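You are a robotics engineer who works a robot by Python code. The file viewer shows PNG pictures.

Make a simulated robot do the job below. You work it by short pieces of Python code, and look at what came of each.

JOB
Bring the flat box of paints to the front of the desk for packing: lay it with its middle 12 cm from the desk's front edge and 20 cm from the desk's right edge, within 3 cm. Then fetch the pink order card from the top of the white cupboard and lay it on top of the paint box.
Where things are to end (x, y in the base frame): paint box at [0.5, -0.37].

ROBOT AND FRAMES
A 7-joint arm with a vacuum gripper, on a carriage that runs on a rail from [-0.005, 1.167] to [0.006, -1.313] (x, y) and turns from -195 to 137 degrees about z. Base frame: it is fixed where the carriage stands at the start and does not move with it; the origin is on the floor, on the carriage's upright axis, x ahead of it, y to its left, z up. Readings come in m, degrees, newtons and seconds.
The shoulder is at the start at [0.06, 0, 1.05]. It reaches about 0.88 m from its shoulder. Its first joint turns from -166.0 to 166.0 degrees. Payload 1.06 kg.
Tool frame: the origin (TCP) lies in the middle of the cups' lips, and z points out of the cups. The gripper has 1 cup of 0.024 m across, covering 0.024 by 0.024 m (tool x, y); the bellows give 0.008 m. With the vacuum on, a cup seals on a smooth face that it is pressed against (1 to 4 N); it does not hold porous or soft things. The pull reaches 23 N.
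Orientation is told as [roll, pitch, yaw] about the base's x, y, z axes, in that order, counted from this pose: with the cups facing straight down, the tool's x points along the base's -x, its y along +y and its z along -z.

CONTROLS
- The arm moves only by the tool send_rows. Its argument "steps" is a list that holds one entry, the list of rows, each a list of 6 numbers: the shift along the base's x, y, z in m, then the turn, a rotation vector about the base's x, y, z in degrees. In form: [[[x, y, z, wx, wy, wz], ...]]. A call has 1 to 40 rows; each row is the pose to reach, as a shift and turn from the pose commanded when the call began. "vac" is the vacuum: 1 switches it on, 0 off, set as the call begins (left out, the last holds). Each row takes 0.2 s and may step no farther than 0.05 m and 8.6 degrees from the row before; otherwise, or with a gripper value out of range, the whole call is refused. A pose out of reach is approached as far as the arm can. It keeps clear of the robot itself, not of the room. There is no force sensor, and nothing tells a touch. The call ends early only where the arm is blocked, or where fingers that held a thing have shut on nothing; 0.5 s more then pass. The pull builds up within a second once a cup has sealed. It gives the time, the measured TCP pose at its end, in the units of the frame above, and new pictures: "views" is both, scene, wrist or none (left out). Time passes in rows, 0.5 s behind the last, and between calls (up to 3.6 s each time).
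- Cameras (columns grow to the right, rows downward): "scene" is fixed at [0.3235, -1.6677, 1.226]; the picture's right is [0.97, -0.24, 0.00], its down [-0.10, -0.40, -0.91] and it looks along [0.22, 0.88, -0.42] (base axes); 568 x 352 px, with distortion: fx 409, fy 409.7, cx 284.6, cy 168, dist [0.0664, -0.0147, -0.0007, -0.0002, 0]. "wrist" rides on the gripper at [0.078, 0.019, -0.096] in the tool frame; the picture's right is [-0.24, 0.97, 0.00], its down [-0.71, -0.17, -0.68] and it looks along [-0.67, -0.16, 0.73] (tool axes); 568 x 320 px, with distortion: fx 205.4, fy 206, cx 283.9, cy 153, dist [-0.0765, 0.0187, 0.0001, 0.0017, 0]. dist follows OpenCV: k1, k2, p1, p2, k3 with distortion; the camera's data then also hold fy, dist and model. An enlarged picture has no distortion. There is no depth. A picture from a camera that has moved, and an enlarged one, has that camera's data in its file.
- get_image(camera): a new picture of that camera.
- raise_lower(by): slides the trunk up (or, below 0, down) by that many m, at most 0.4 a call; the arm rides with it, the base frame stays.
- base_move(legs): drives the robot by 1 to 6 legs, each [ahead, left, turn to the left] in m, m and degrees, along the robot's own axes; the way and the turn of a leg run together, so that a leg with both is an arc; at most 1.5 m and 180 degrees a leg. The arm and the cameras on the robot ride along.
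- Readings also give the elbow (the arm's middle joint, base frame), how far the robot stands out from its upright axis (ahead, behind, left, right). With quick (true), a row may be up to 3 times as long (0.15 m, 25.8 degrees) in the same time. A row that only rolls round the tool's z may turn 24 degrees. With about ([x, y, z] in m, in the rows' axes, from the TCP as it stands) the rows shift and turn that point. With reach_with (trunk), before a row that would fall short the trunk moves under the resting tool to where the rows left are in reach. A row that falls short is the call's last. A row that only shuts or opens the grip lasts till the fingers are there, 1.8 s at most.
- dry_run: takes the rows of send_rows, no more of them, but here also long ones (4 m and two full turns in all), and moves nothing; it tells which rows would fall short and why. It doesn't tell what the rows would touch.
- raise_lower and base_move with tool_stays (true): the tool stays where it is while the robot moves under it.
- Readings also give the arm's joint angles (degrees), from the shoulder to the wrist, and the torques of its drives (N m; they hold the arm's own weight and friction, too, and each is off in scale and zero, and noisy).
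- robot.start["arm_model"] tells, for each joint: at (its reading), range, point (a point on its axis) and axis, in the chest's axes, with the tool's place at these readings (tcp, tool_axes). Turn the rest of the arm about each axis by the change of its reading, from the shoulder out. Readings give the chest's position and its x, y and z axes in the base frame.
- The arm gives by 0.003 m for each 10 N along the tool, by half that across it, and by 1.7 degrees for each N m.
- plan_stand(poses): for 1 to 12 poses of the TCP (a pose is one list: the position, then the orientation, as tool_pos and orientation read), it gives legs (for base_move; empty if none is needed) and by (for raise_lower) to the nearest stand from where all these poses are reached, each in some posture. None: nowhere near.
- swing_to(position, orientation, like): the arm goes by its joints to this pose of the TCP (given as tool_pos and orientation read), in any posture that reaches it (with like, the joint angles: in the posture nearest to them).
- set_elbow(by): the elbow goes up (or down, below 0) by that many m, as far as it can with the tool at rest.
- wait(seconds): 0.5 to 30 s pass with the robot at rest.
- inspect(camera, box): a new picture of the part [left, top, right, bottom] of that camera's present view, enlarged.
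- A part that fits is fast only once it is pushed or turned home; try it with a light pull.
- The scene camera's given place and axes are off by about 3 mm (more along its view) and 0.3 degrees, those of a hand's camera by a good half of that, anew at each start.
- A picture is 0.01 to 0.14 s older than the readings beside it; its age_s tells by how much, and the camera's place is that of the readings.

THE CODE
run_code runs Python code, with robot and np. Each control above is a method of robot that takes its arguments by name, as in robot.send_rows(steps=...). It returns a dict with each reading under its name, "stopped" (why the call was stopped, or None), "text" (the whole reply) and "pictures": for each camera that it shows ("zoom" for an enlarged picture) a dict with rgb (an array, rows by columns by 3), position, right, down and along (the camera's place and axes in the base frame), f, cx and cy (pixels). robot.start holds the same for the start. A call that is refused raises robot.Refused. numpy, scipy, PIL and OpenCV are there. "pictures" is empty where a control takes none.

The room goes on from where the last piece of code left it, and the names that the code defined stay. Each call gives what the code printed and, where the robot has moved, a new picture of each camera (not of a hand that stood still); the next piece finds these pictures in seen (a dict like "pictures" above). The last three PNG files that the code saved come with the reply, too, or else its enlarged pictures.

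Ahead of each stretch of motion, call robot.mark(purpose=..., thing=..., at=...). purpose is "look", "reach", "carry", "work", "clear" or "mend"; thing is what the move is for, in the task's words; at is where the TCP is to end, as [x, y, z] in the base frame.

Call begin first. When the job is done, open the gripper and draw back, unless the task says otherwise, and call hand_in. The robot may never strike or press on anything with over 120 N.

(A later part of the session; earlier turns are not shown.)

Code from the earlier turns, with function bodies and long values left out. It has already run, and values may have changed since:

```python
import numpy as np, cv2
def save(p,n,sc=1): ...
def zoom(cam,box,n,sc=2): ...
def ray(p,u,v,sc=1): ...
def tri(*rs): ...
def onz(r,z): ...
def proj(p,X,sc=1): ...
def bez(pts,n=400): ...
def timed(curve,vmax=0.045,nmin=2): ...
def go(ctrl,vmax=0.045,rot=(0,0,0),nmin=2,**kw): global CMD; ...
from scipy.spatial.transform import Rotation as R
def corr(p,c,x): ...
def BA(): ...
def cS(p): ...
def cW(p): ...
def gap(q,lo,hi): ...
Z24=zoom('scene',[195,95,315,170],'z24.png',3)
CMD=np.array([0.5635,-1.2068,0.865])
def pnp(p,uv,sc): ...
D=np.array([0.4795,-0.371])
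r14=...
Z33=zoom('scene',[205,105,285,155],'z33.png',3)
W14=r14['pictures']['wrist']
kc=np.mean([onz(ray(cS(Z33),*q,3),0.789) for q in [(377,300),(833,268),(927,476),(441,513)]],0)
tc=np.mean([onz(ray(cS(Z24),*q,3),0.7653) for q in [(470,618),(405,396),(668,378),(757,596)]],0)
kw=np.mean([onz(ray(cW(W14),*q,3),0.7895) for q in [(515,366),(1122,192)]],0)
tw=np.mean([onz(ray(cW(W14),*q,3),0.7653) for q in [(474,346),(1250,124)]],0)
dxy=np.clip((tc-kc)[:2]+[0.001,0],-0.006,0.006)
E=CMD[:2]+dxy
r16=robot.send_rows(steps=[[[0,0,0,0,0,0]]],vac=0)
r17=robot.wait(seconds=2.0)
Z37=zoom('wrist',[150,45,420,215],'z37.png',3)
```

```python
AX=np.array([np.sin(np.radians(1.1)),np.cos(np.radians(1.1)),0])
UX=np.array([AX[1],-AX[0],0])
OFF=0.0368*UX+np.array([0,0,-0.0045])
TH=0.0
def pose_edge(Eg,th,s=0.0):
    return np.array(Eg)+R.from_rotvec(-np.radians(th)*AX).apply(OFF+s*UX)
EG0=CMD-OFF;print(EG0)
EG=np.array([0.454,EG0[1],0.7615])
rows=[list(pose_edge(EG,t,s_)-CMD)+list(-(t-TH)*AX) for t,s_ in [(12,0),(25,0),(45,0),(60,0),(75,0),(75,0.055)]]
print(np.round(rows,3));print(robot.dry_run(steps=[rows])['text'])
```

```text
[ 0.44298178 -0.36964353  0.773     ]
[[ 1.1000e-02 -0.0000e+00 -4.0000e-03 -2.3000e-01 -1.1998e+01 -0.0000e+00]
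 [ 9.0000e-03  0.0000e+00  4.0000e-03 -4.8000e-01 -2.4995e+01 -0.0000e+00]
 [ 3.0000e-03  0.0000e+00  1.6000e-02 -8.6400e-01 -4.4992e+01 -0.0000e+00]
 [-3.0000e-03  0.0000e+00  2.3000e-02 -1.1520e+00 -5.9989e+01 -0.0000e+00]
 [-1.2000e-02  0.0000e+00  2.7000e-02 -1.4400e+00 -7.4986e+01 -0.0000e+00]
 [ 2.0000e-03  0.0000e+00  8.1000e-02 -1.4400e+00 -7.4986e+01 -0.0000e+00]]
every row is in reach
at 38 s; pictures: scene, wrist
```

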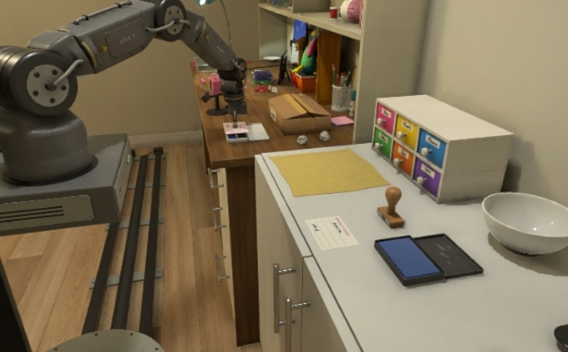

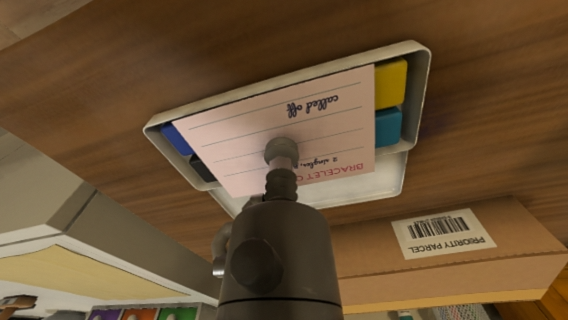

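```python
def send_pt(seq,**kw):
    global CMD,TH
    rows=[[float(v) for v in list(p-CMD)+list(-(t-TH)*AX)] for p,t in seq]
    r=robot.send_rows(steps=[rows],**kw)
    CMD=np.array(seq[-1][0]);TH=seq[-1][1]
    print(r['text'],'\nstopped',r['stopped'],'CMD',CMD,TH);return r
seq=[]
for t in np.arange(1,9)/8:
    u=3*t*t-2*t**3
    e=EG0+(EG-EG0)*np.array([min(1,u*1.4),u,u**2])
    seq.append((pose_edge(e,25*u),25*u))
robot.mark(purpose='mend',thing='pink order card',at=[float(v) for v in seq[-1][0]])
r18=send_pt(seq,views='both')
Z38=zoom('scene',[205,105,285,155],'z38.png',3)
Z39=zoom('wrist',[150,45,420,215],'z39.png',3)
```

```text
time_s: 39.5
tool_pos: [0.4883, -0.3712, 0.7732]
orientation: [1.8, -24.8, -4.8]
joint angles: [-61.1, 62.2, -11.7, 74.0, -20.0, 32.0, 77.2]
joint torques: [-0.1, -19.34, -2.44, -4.51, -0.24, -0.14, 0.03]
elbow: [0.2219, -0.5661, 1.169]
joints allow a turn about the tool's z of: [140.0, -270.0]
trunk travel left (down, up): [-0.457, 0.133]
robot x, y, heading: [0.0003, -0.8389, -0.4]
stands out: [0.5, 0.223, 2.215, 0.687]
chest position: [0.0031, -0.8378, 1.0512]
chest axes: [[1.0, -0.0016, 0.0], [0.0016, 1.0, -0.0001], [0.0, 0.0001, 1.0]] 
stopped None CMD [ 0.48924741 -0.37032032  0.77297397] 25.0
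z38.png {'f': 2882.5, 'cx': 562.2, 'cy': 442.3} (351, 568, 3)
z39.png {'f': 368.5, 'cx': 282.9, 'cy': 203.5} (319, 568, 3)
at 40 s; pictures: scene, wrist, z38.png, z39.png
```

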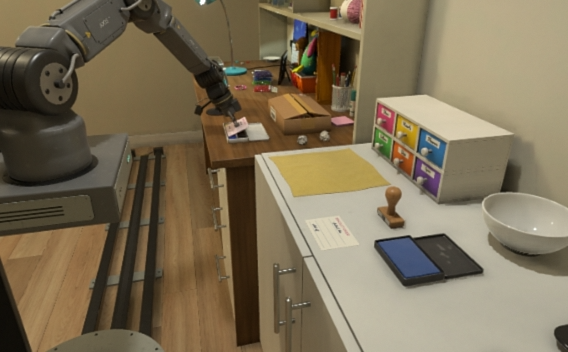

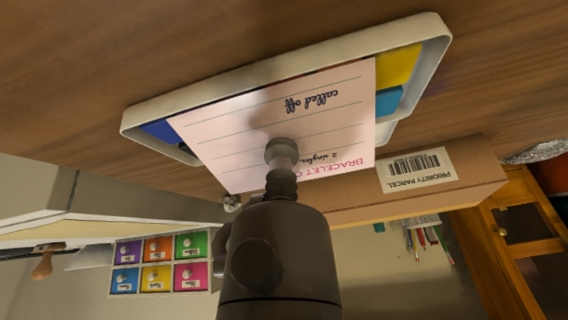

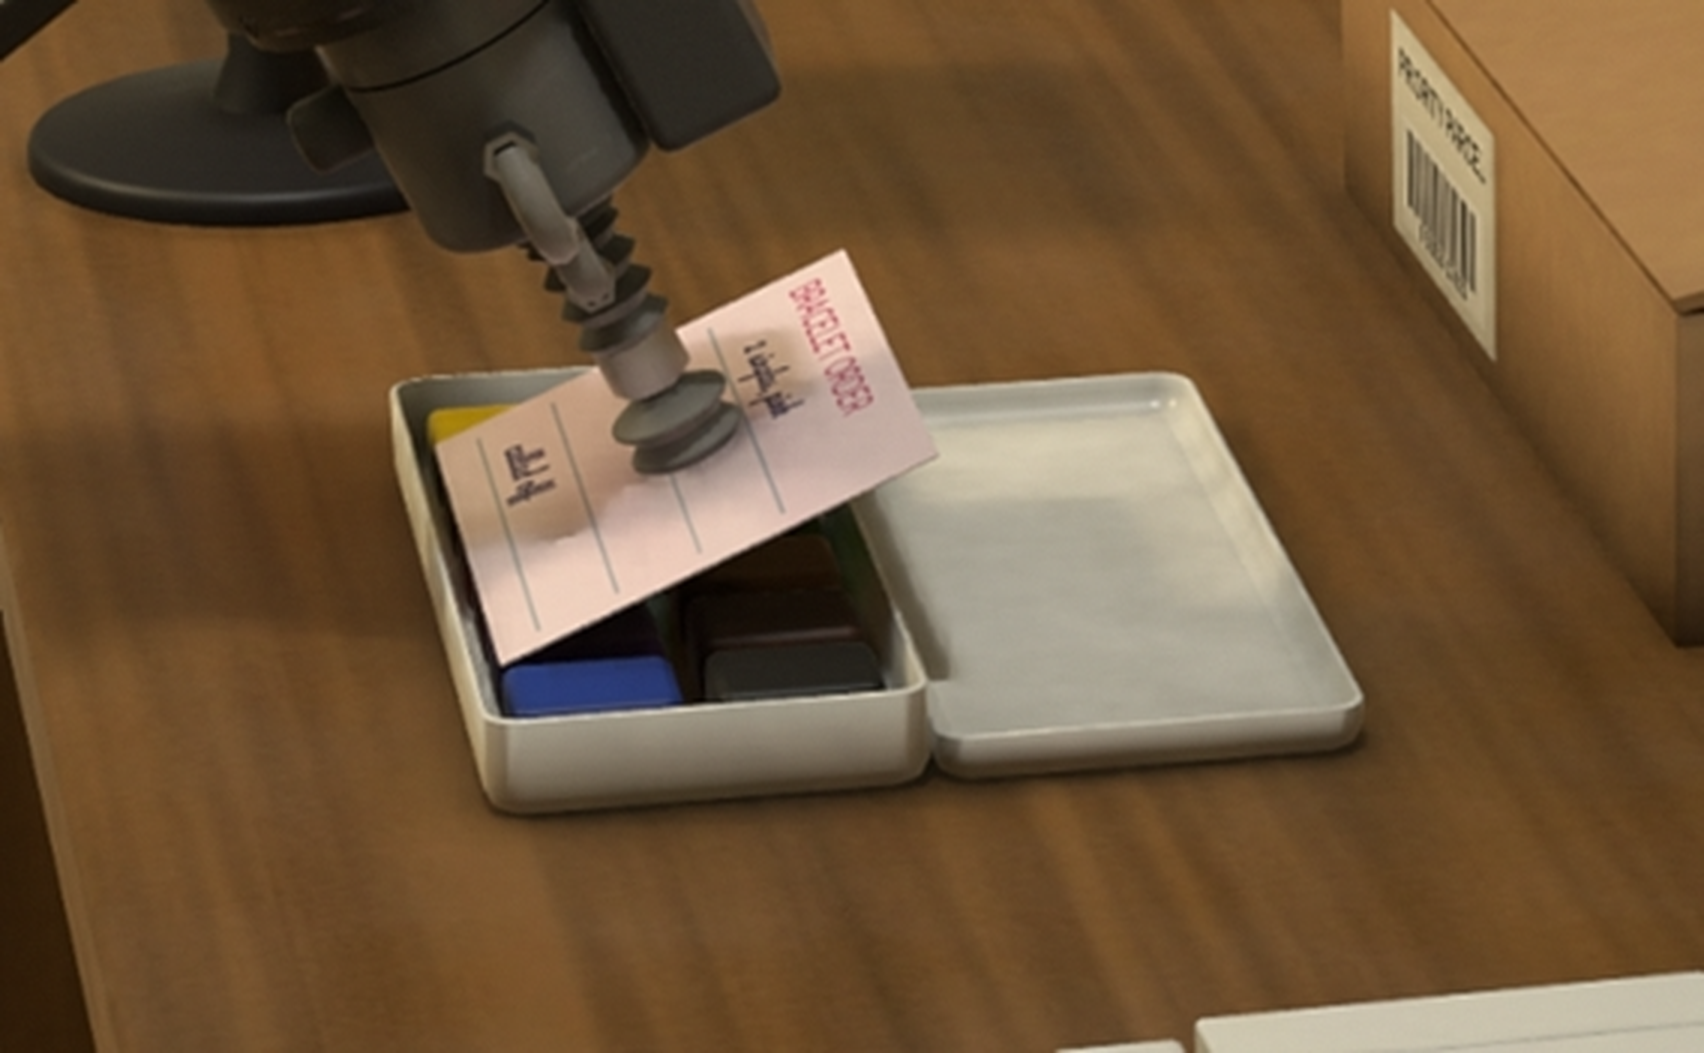

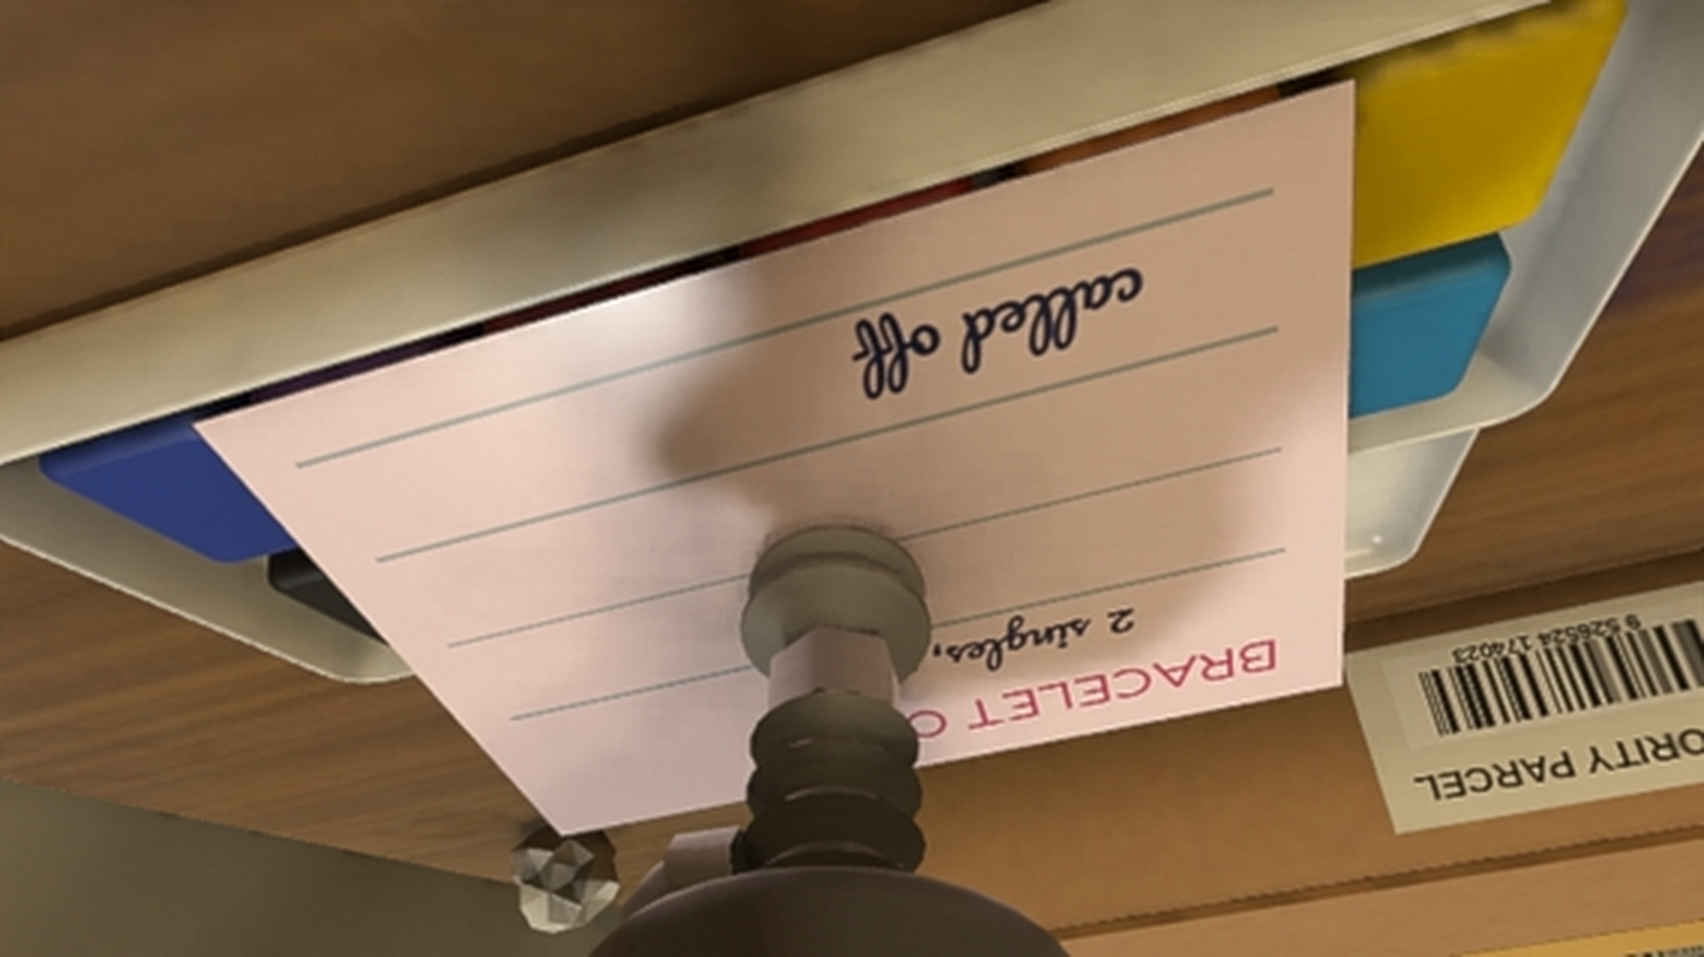

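```python
def rel(Zp,uv,r):
    c,a,e=pnp(Zp,uv,3)
    Rt=R.from_euler('xyz',r['orientation'],degrees=True)
    Rc=R.from_rotvec(a,degrees=True)
    off=Rt.inv().apply(c-np.array(r['tool_pos']))
    print('rel off mm',(off*1000).round(2),'rel rot',(Rt.inv()*Rc).as_rotvec(degrees=True).round(2),'abs rot',a.round(2),'edge',(c+Rc.apply([-.037,0,0])).round(4),'cost',round(e,2))
rel(Z37,[(1346,118),(1343,712),(571,854),(227,439)],r17)
rel(Z39,[(1354,80),(1341,684),(564,835),(193,424)],r18)
for a,b in zip([(436,446),(843,249),(939,456),(503,665)],[(1354,80),(1341,684),(564,835),(193,424)]): print(tri(ray(cS(Z38),*a,3),ray(cW(Z39),*b,3)))
```

```text
rel off mm [-1.44 -0.94  4.24] rel rot [0.12 0.13 3.33] abs rot [ 0.23  0.12 -0.97] edge [ 0.4413 -0.3712  0.7732] cost 0.36
rel off mm [-2.65 -0.2   4.69] rel rot [-0.19  2.53  3.4 ] abs rot [ -0.1  -22.33  -1.01] edge [ 0.4497 -0.3706  0.7623] cost 3.28
(array([ 0.4518, -0.3157,  0.7636]), [0.0008, 0.0008])
(array([ 0.5195, -0.3172,  0.7923]), [0.0005, 0.0005])
(array([ 0.5181, -0.4217,  0.7921]), [0.0008, 0.0008])
(array([ 0.4501, -0.4213,  0.7636]), [0.0006, 0.0006])
at 40 s; pictures: none, as the robot has not moved
```

```python
EG=np.array([0.4517,EG[1],0.7632])
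p0=CMD.copy();d0=p0-pose_edge(EG,25,0.0015);print(d0)
seq=[]
for t in np.arange(1,13)/12:
    a=min(1,t/0.65);u=3*a*a-2*a**3
    b=max(0,(t-0.45)/0.55);v=3*b*b-2*b**3
    th=25+30*u
    seq.append((pose_edge(EG,th,0.0015+0.0185*v)+d0*(1-u),th))
robot.mark(purpose='mend',thing='pink order card',at=[float(v) for v in seq[-1][0]])
r19=send_pt(seq,views='both')
Z40=zoom('scene',[200,100,290,156],'z40.png',3)
W19=r19['pictures']['wrist'];save(W19,'w19.png',3)
```

```text
[ 9.40788852e-04  2.60981873e-05 -2.33392739e-03]
time_s: 42.3
tool_pos: [0.4874, -0.3723, 0.8084]
orientation: [4.3, -54.6, -6.7]
joint angles: [-91.3, 72.1, -45.9, 84.5, -30.9, 20.6, 111.1]
joint torques: [0.55, -18.3, -7.68, -2.24, -0.35, -0.02, -0.08]
elbow: [0.0827, -0.512, 1.1265]
joints allow a turn about the tool's z of: [130.0, -310.0]
trunk travel left (down, up): [-0.457, 0.133]
robot x, y, heading: [0.0003, -0.8389, -0.4]
stands out: [0.492, 0.223, 2.215, 0.687]
chest position: [0.0038, -0.8359, 1.0499]
chest axes: [[1.0, -0.0016, 0.0], [0.0016, 1.0, 0.0], [0.0, 0.0, 1.0]] 
stopped None CMD [ 0.48795864 -0.37033974  0.80714674] 55
z40.png {'f': 2569.4, 'cx': 531.8, 'cy': 425.6} (351, 568, 3)
at 42 s; pictures: scene, wrist, z40.png, w19.png
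```

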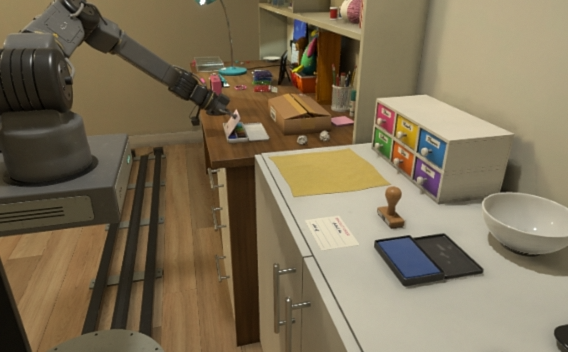

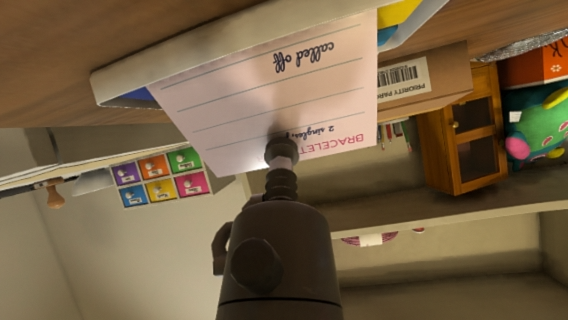

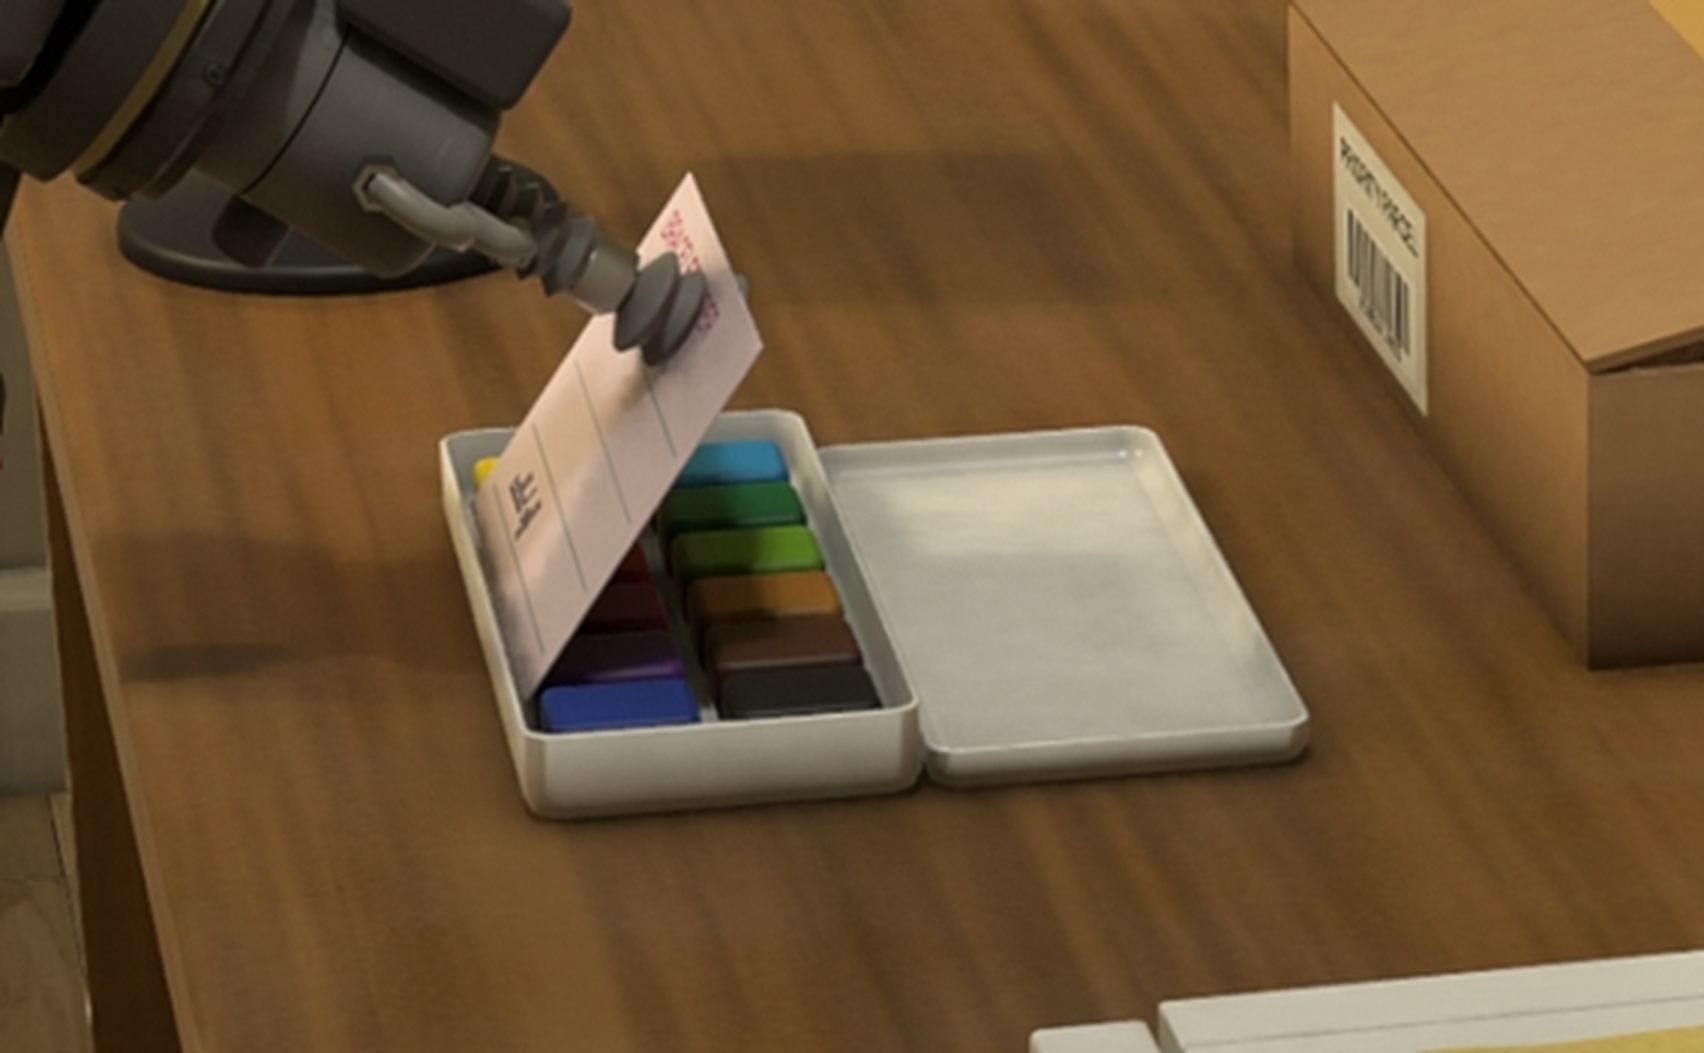

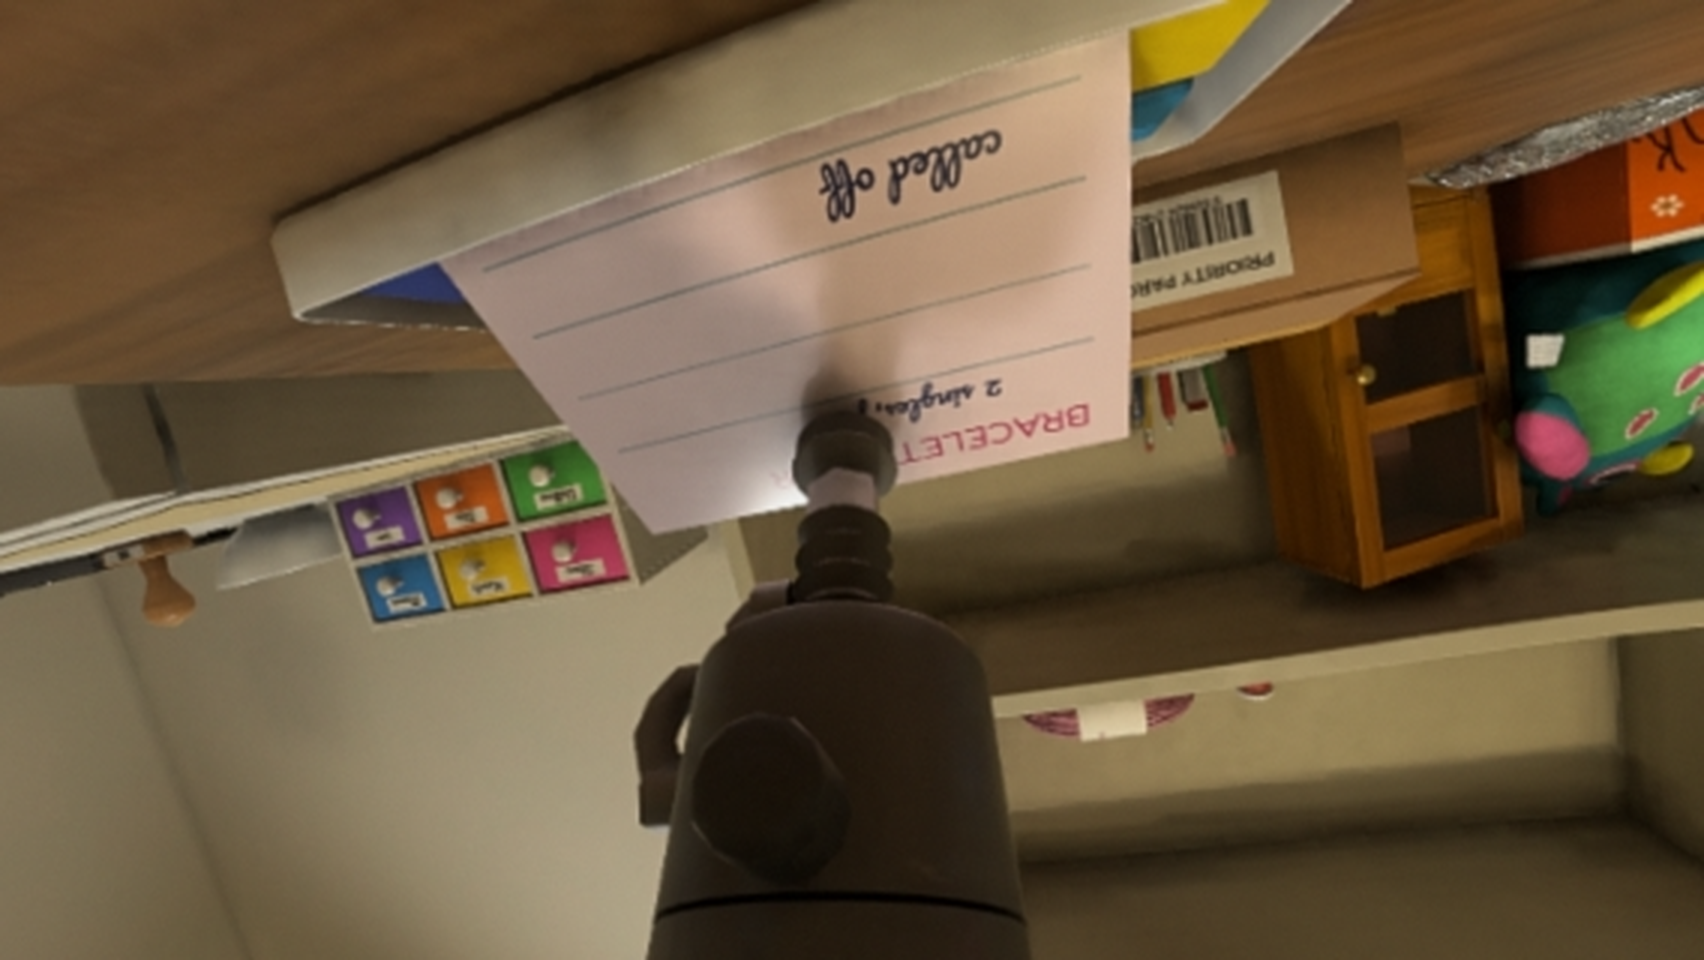

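```python
U=[tri(ray(cS(Z40),*a,3),ray(cW(W19),*b,3))[0] for a,b in [((690,171),(1129,436)),((763,346),(655,534))]]
print(U,np.linalg.norm((np.mean(U,0)-EG)[[0,2]]))
seq=[]
for t in np.arange(1,13)/12:
    a=min(1,t/0.55);u=3*a*a-2*a**3
    v=3*t*t-2*t**3
    th=55-22*u
    seq.append((pose_edge(EG,th,0.02+0.036*v),th))
robot.mark(purpose='mend',thing='pink order card',at=[float(v) for v in seq[-1][0]])
r20=send_pt(seq,views='both')
Z41=zoom('scene',[200,100,290,156],'z41.png',3)
W20=r20['pictures']['wrist'];save(W20,'w20.png',3)
```

```text
[array([ 0.4924, -0.3155,  0.8219]), array([ 0.4907, -0.42  ,  0.822 ])] 0.0709900345118947
time_s: 45.1
tool_pos: [0.5314, -0.3702, 0.8093]
orientation: [2.2, -33.1, -5.2]
joint angles: [-63.0, 61.9, -17.4, 71.3, -24.0, 31.8, 80.3]
joint torques: [0.26, -19.46, -2.88, -4.52, -0.3, -0.21, -0.04]
elbow: [0.2161, -0.5677, 1.1747]
joints allow a turn about the tool's z of: [140.0, -270.0]
trunk travel left (down, up): [-0.457, 0.133]
robot x, y, heading: [0.0003, -0.8389, -0.4]
stands out: [0.539, 0.223, 2.215, 0.687]
chest position: [0.0038, -0.8358, 1.0499]
chest axes: [[1.0, -0.0016, -0.0001], [0.0016, 1.0, 0.0], [0.0001, 0.0, 1.0]] 
stopped None CMD [ 0.53196471 -0.3711847   0.80996848] 33
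z41.png {'f': 2569.4, 'cx': 531.8, 'cy': 425.6} (351, 568, 3)
at 45 s; pictures: scene, wrist, z41.png, w20.png
```

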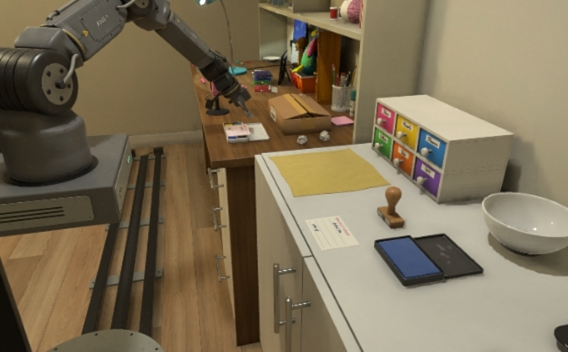

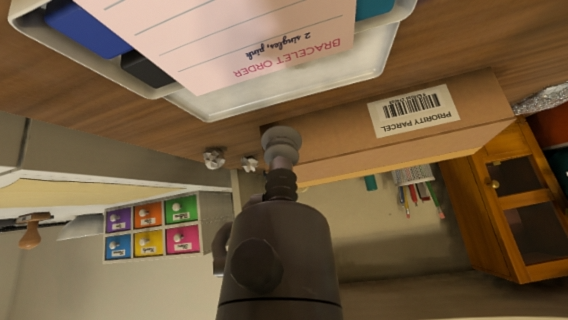

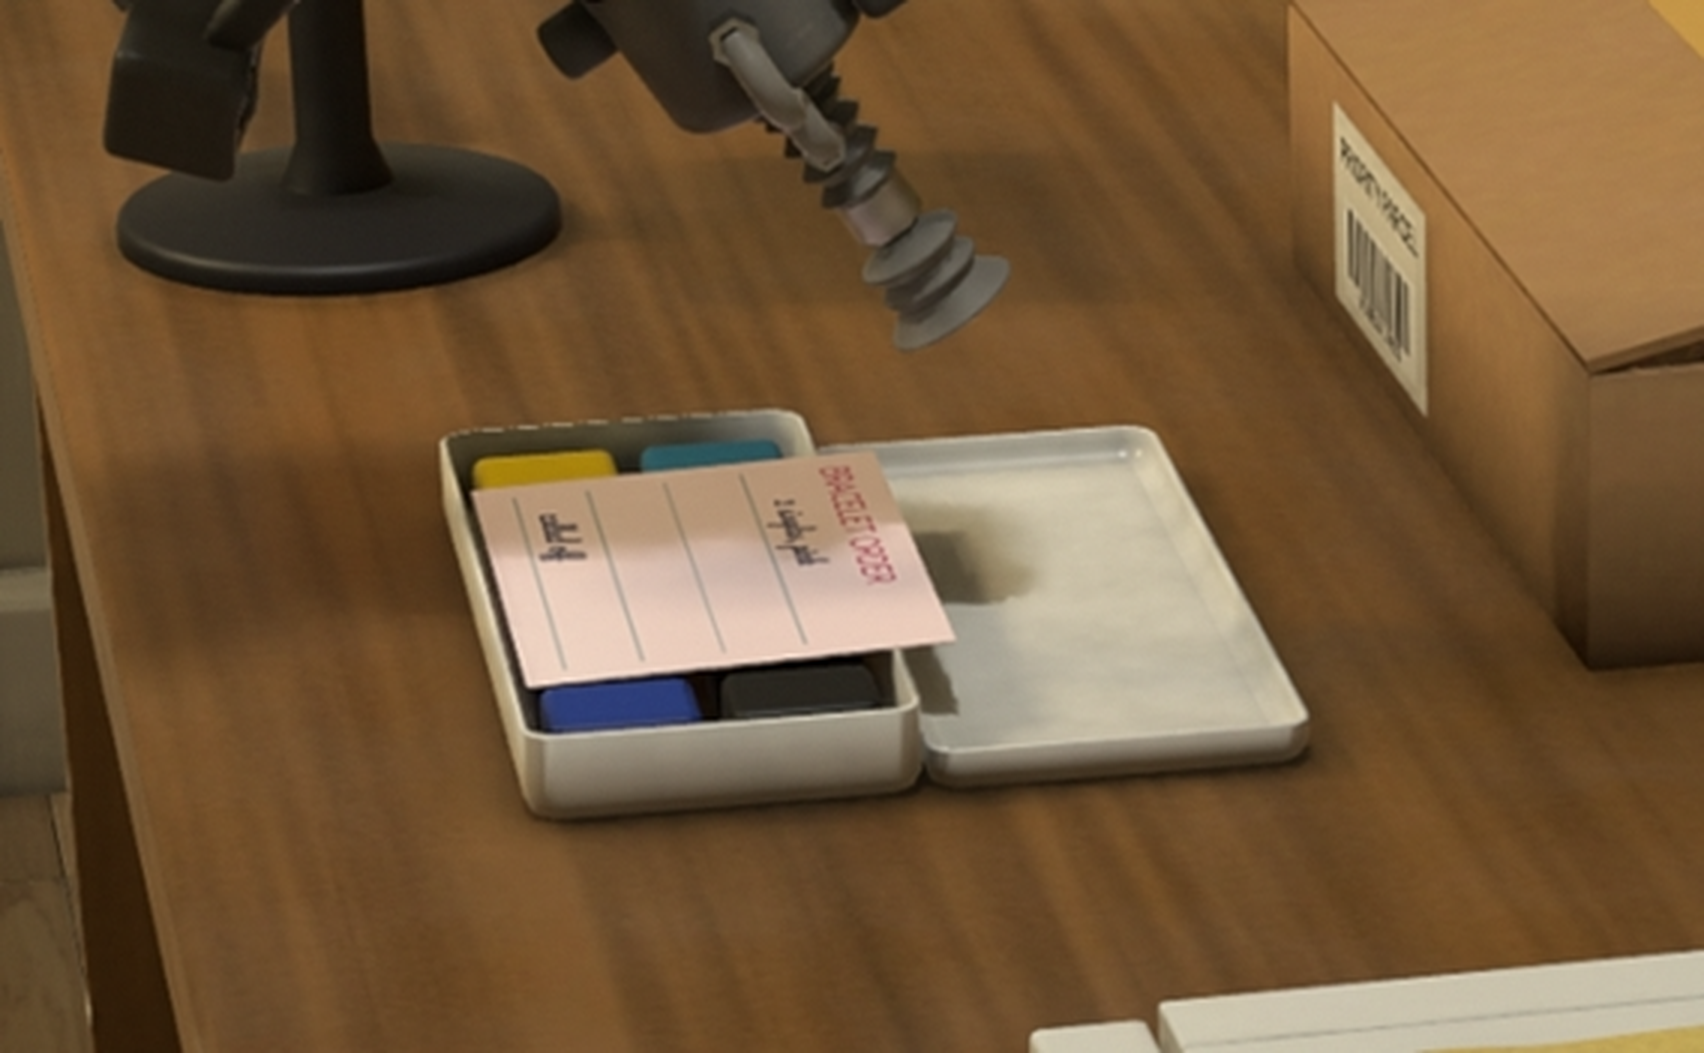

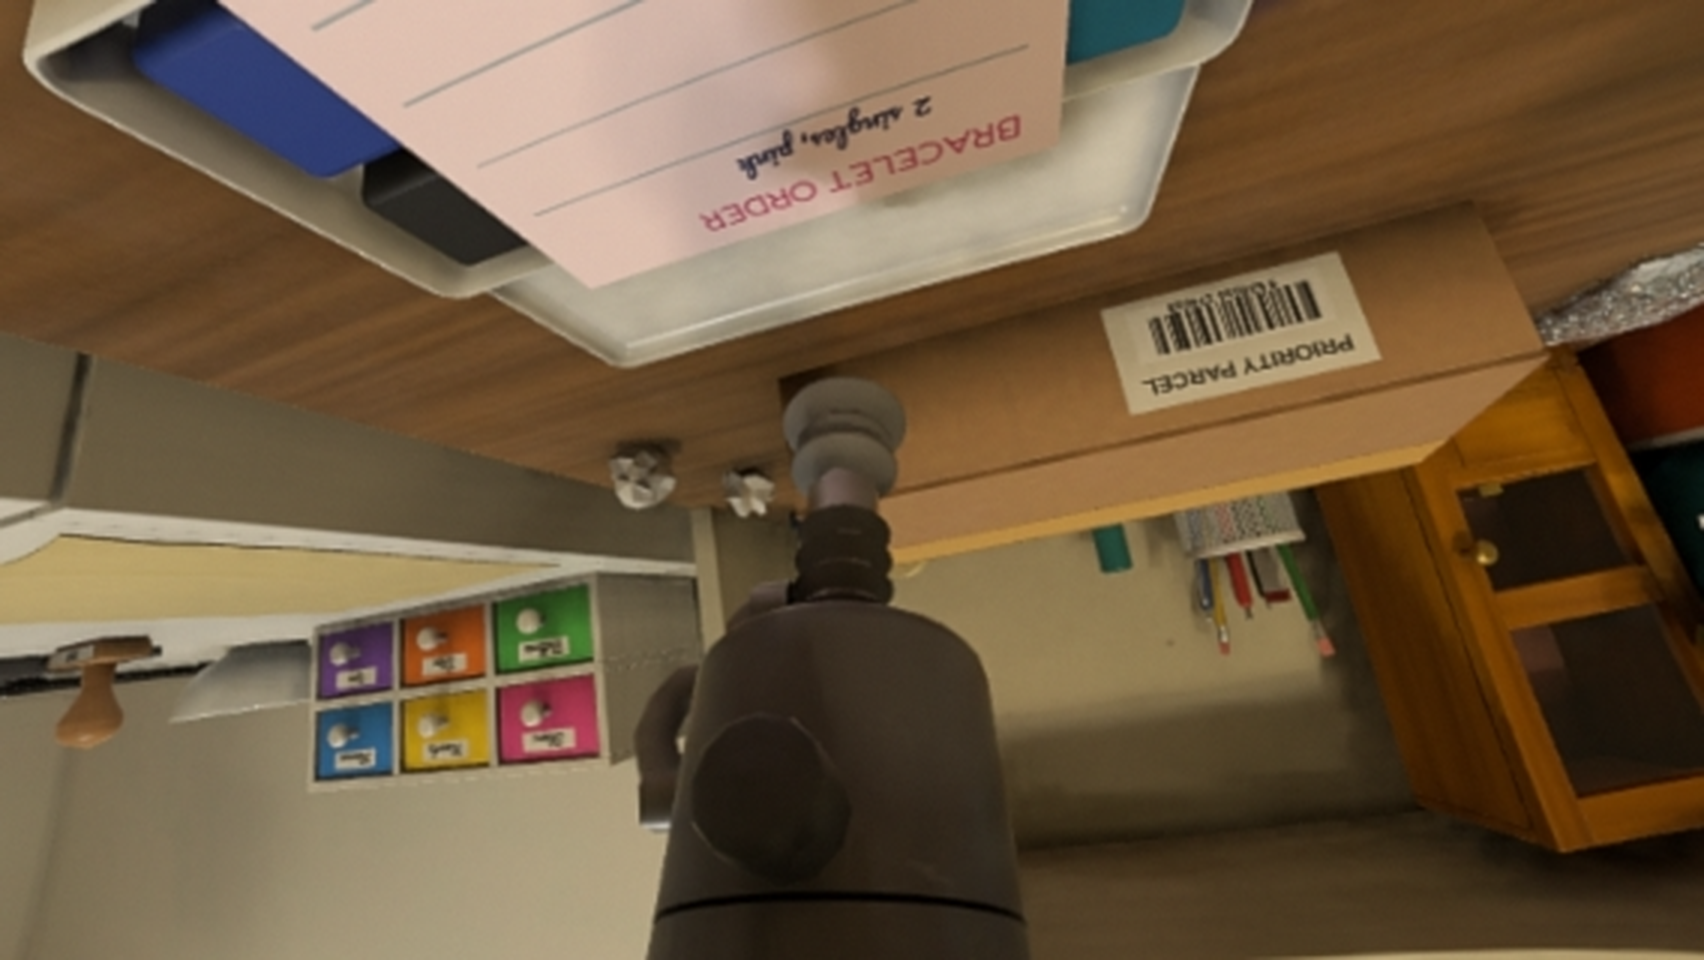

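```python
end=[0.42,-0.44,0.96]
pts,u=timed(bez([CMD,[0.51,-0.375,0.89],end]),0.04)
robot.mark(purpose='clear',thing='pink order card',at=end)
r21=send_pt([(p,33*(1-a)) for p,a in zip(pts,u)],vac=0,views='both')
Z42=zoom('scene',[180,50,370,170],'z42.png',2)
Z43=zoom('scene',[195,95,315,170],'z43.png',3)
W21=r21['pictures']['wrist'];save(W21,'w21.png',3)
```

```text
time_s: 47.2
tool_pos: [0.42, -0.4399, 0.9616]
orientation: [0.0, -0.2, -4.3]
joint angles: [-45.1, 33.9, 4.3, 86.7, -3.0, 59.4, 54.3]
joint torques: [-0.42, -16.07, 0.41, -5.15, -0.03, -0.05, 0.03]
elbow: [0.2113, -0.6822, 1.3045]
joints allow a turn about the tool's z of: [150.0, -260.0]
trunk travel left (down, up): [-0.457, 0.133]
robot x, y, heading: [0.0003, -0.8389, -0.4]
stands out: [0.471, 0.223, 2.215, 0.687]
chest position: [0.0039, -0.8357, 1.0499]
chest axes: [[1.0, -0.0016, -0.0001], [0.0016, 1.0, -0.0001], [0.0001, 0.0001, 1.0]] 
stopped None CMD [ 0.42 -0.44  0.96] 0.0
z42.png {'f': 1205.7, 'cx': 312.0, 'cy': 345.0} (351, 568, 3)
z43.png {'f': 1922.7, 'cx': 422.3, 'cy': 341.5} (351, 568, 3)
at 47 s; pictures: scene, wrist, z42.png, z43.png, w21.png
```

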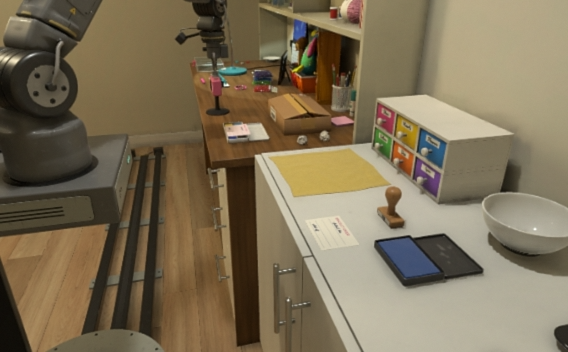

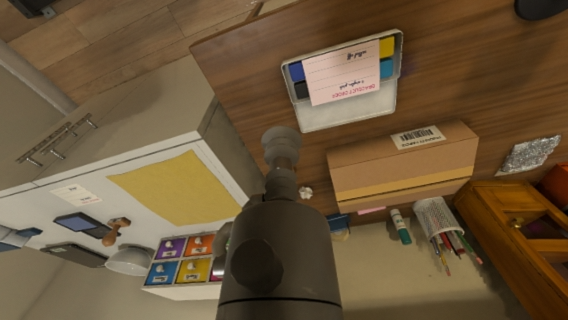

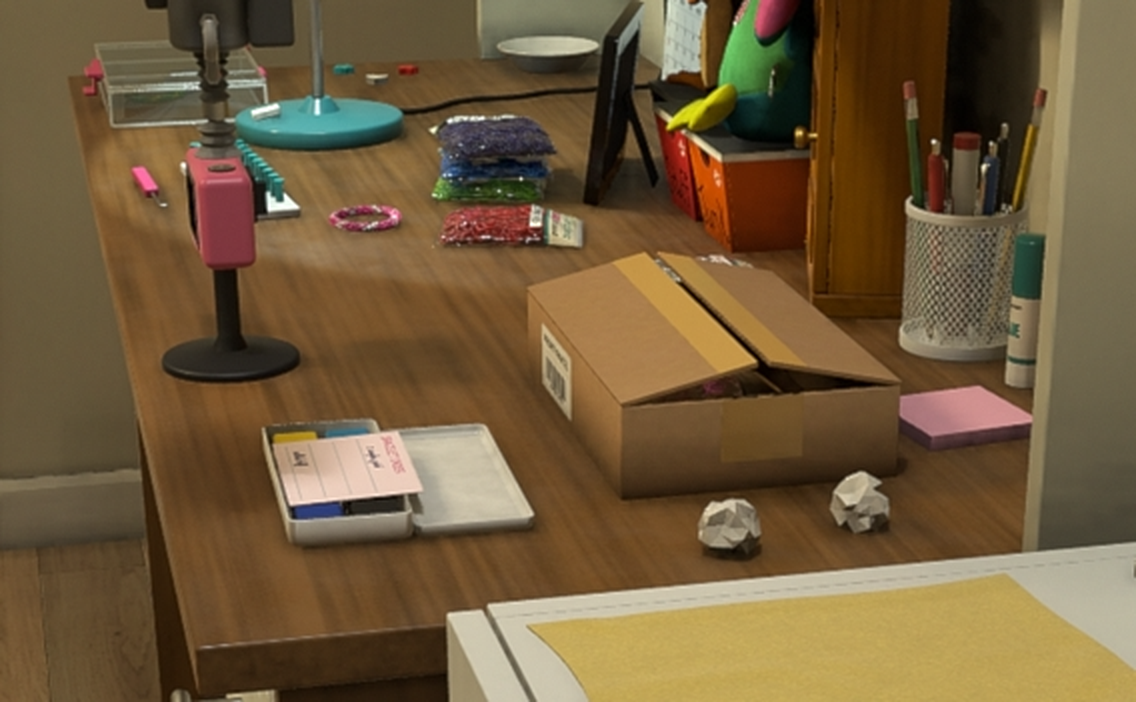

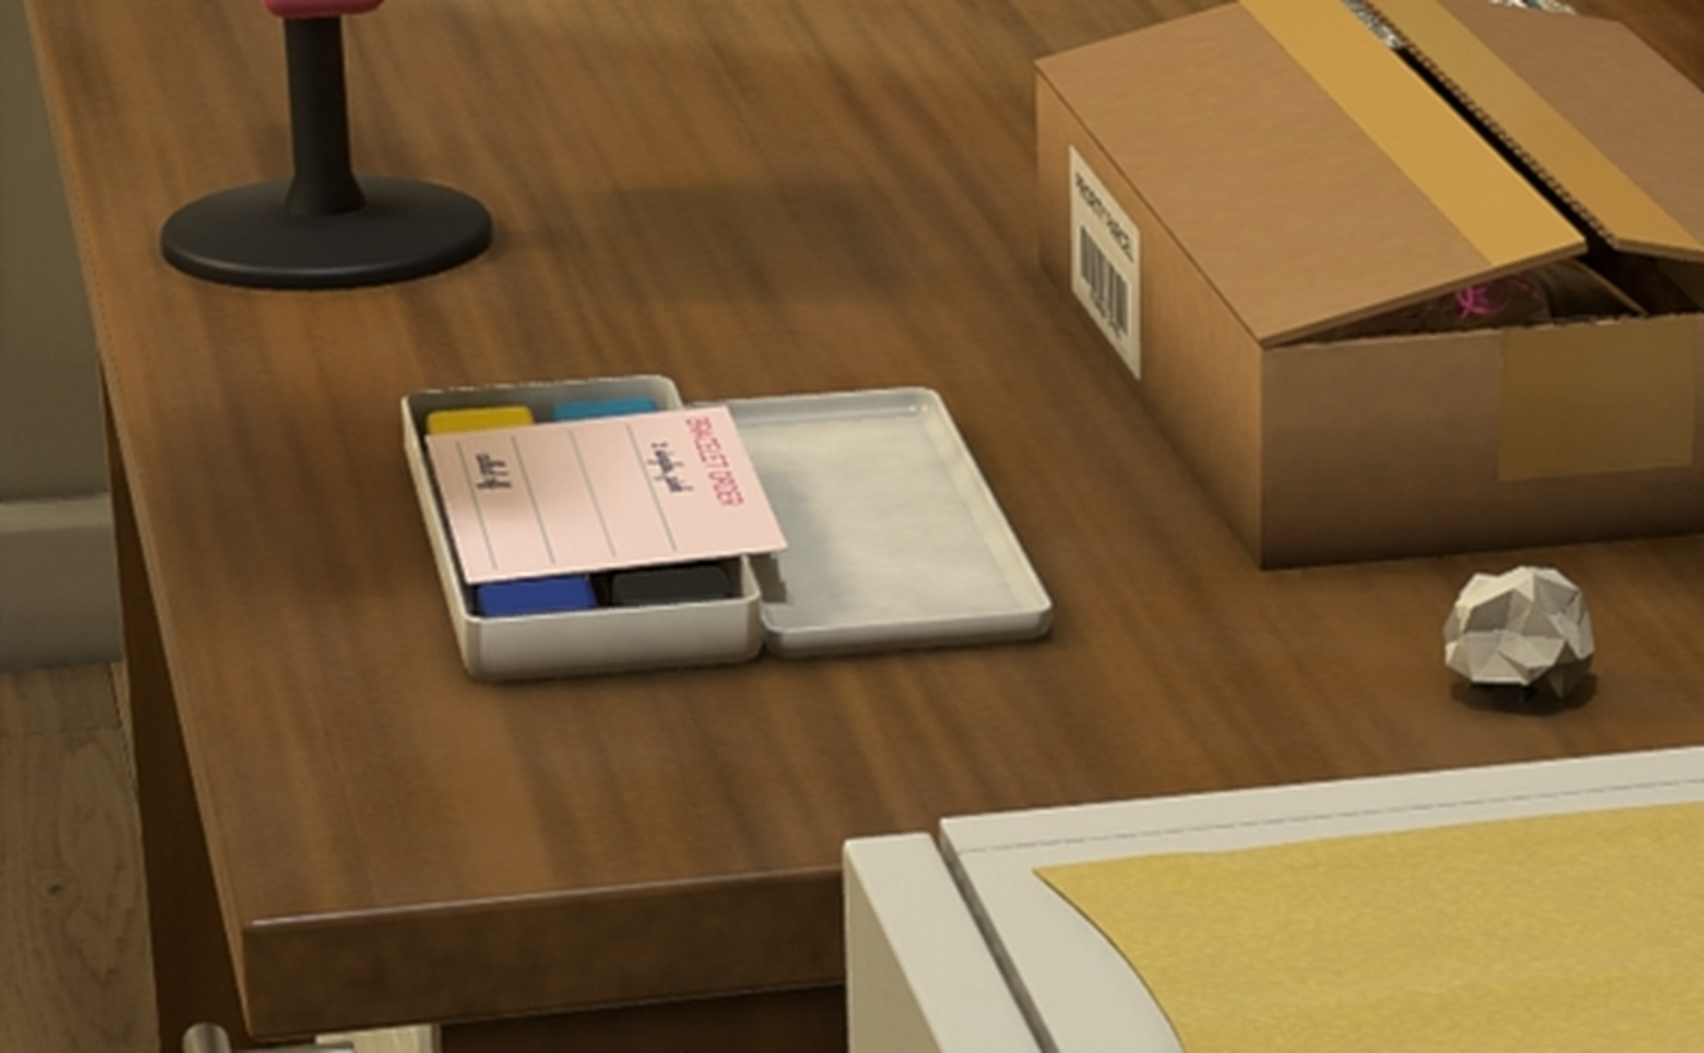

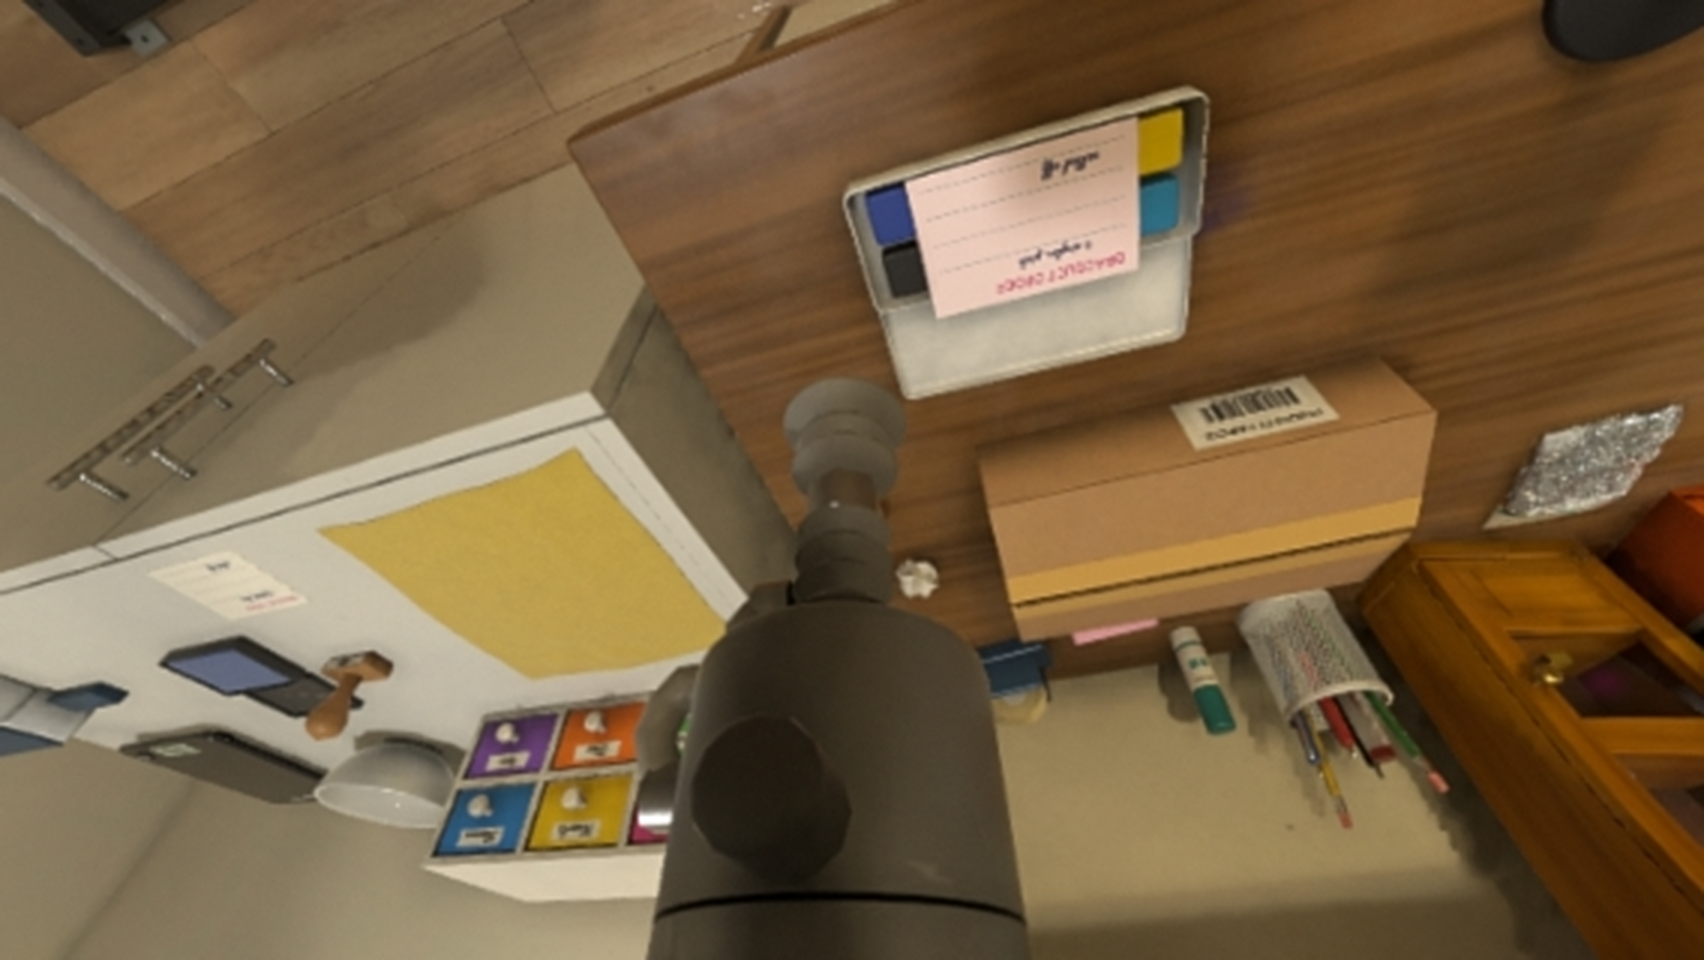

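Request:
hand_in()

```text
Handed in.
```

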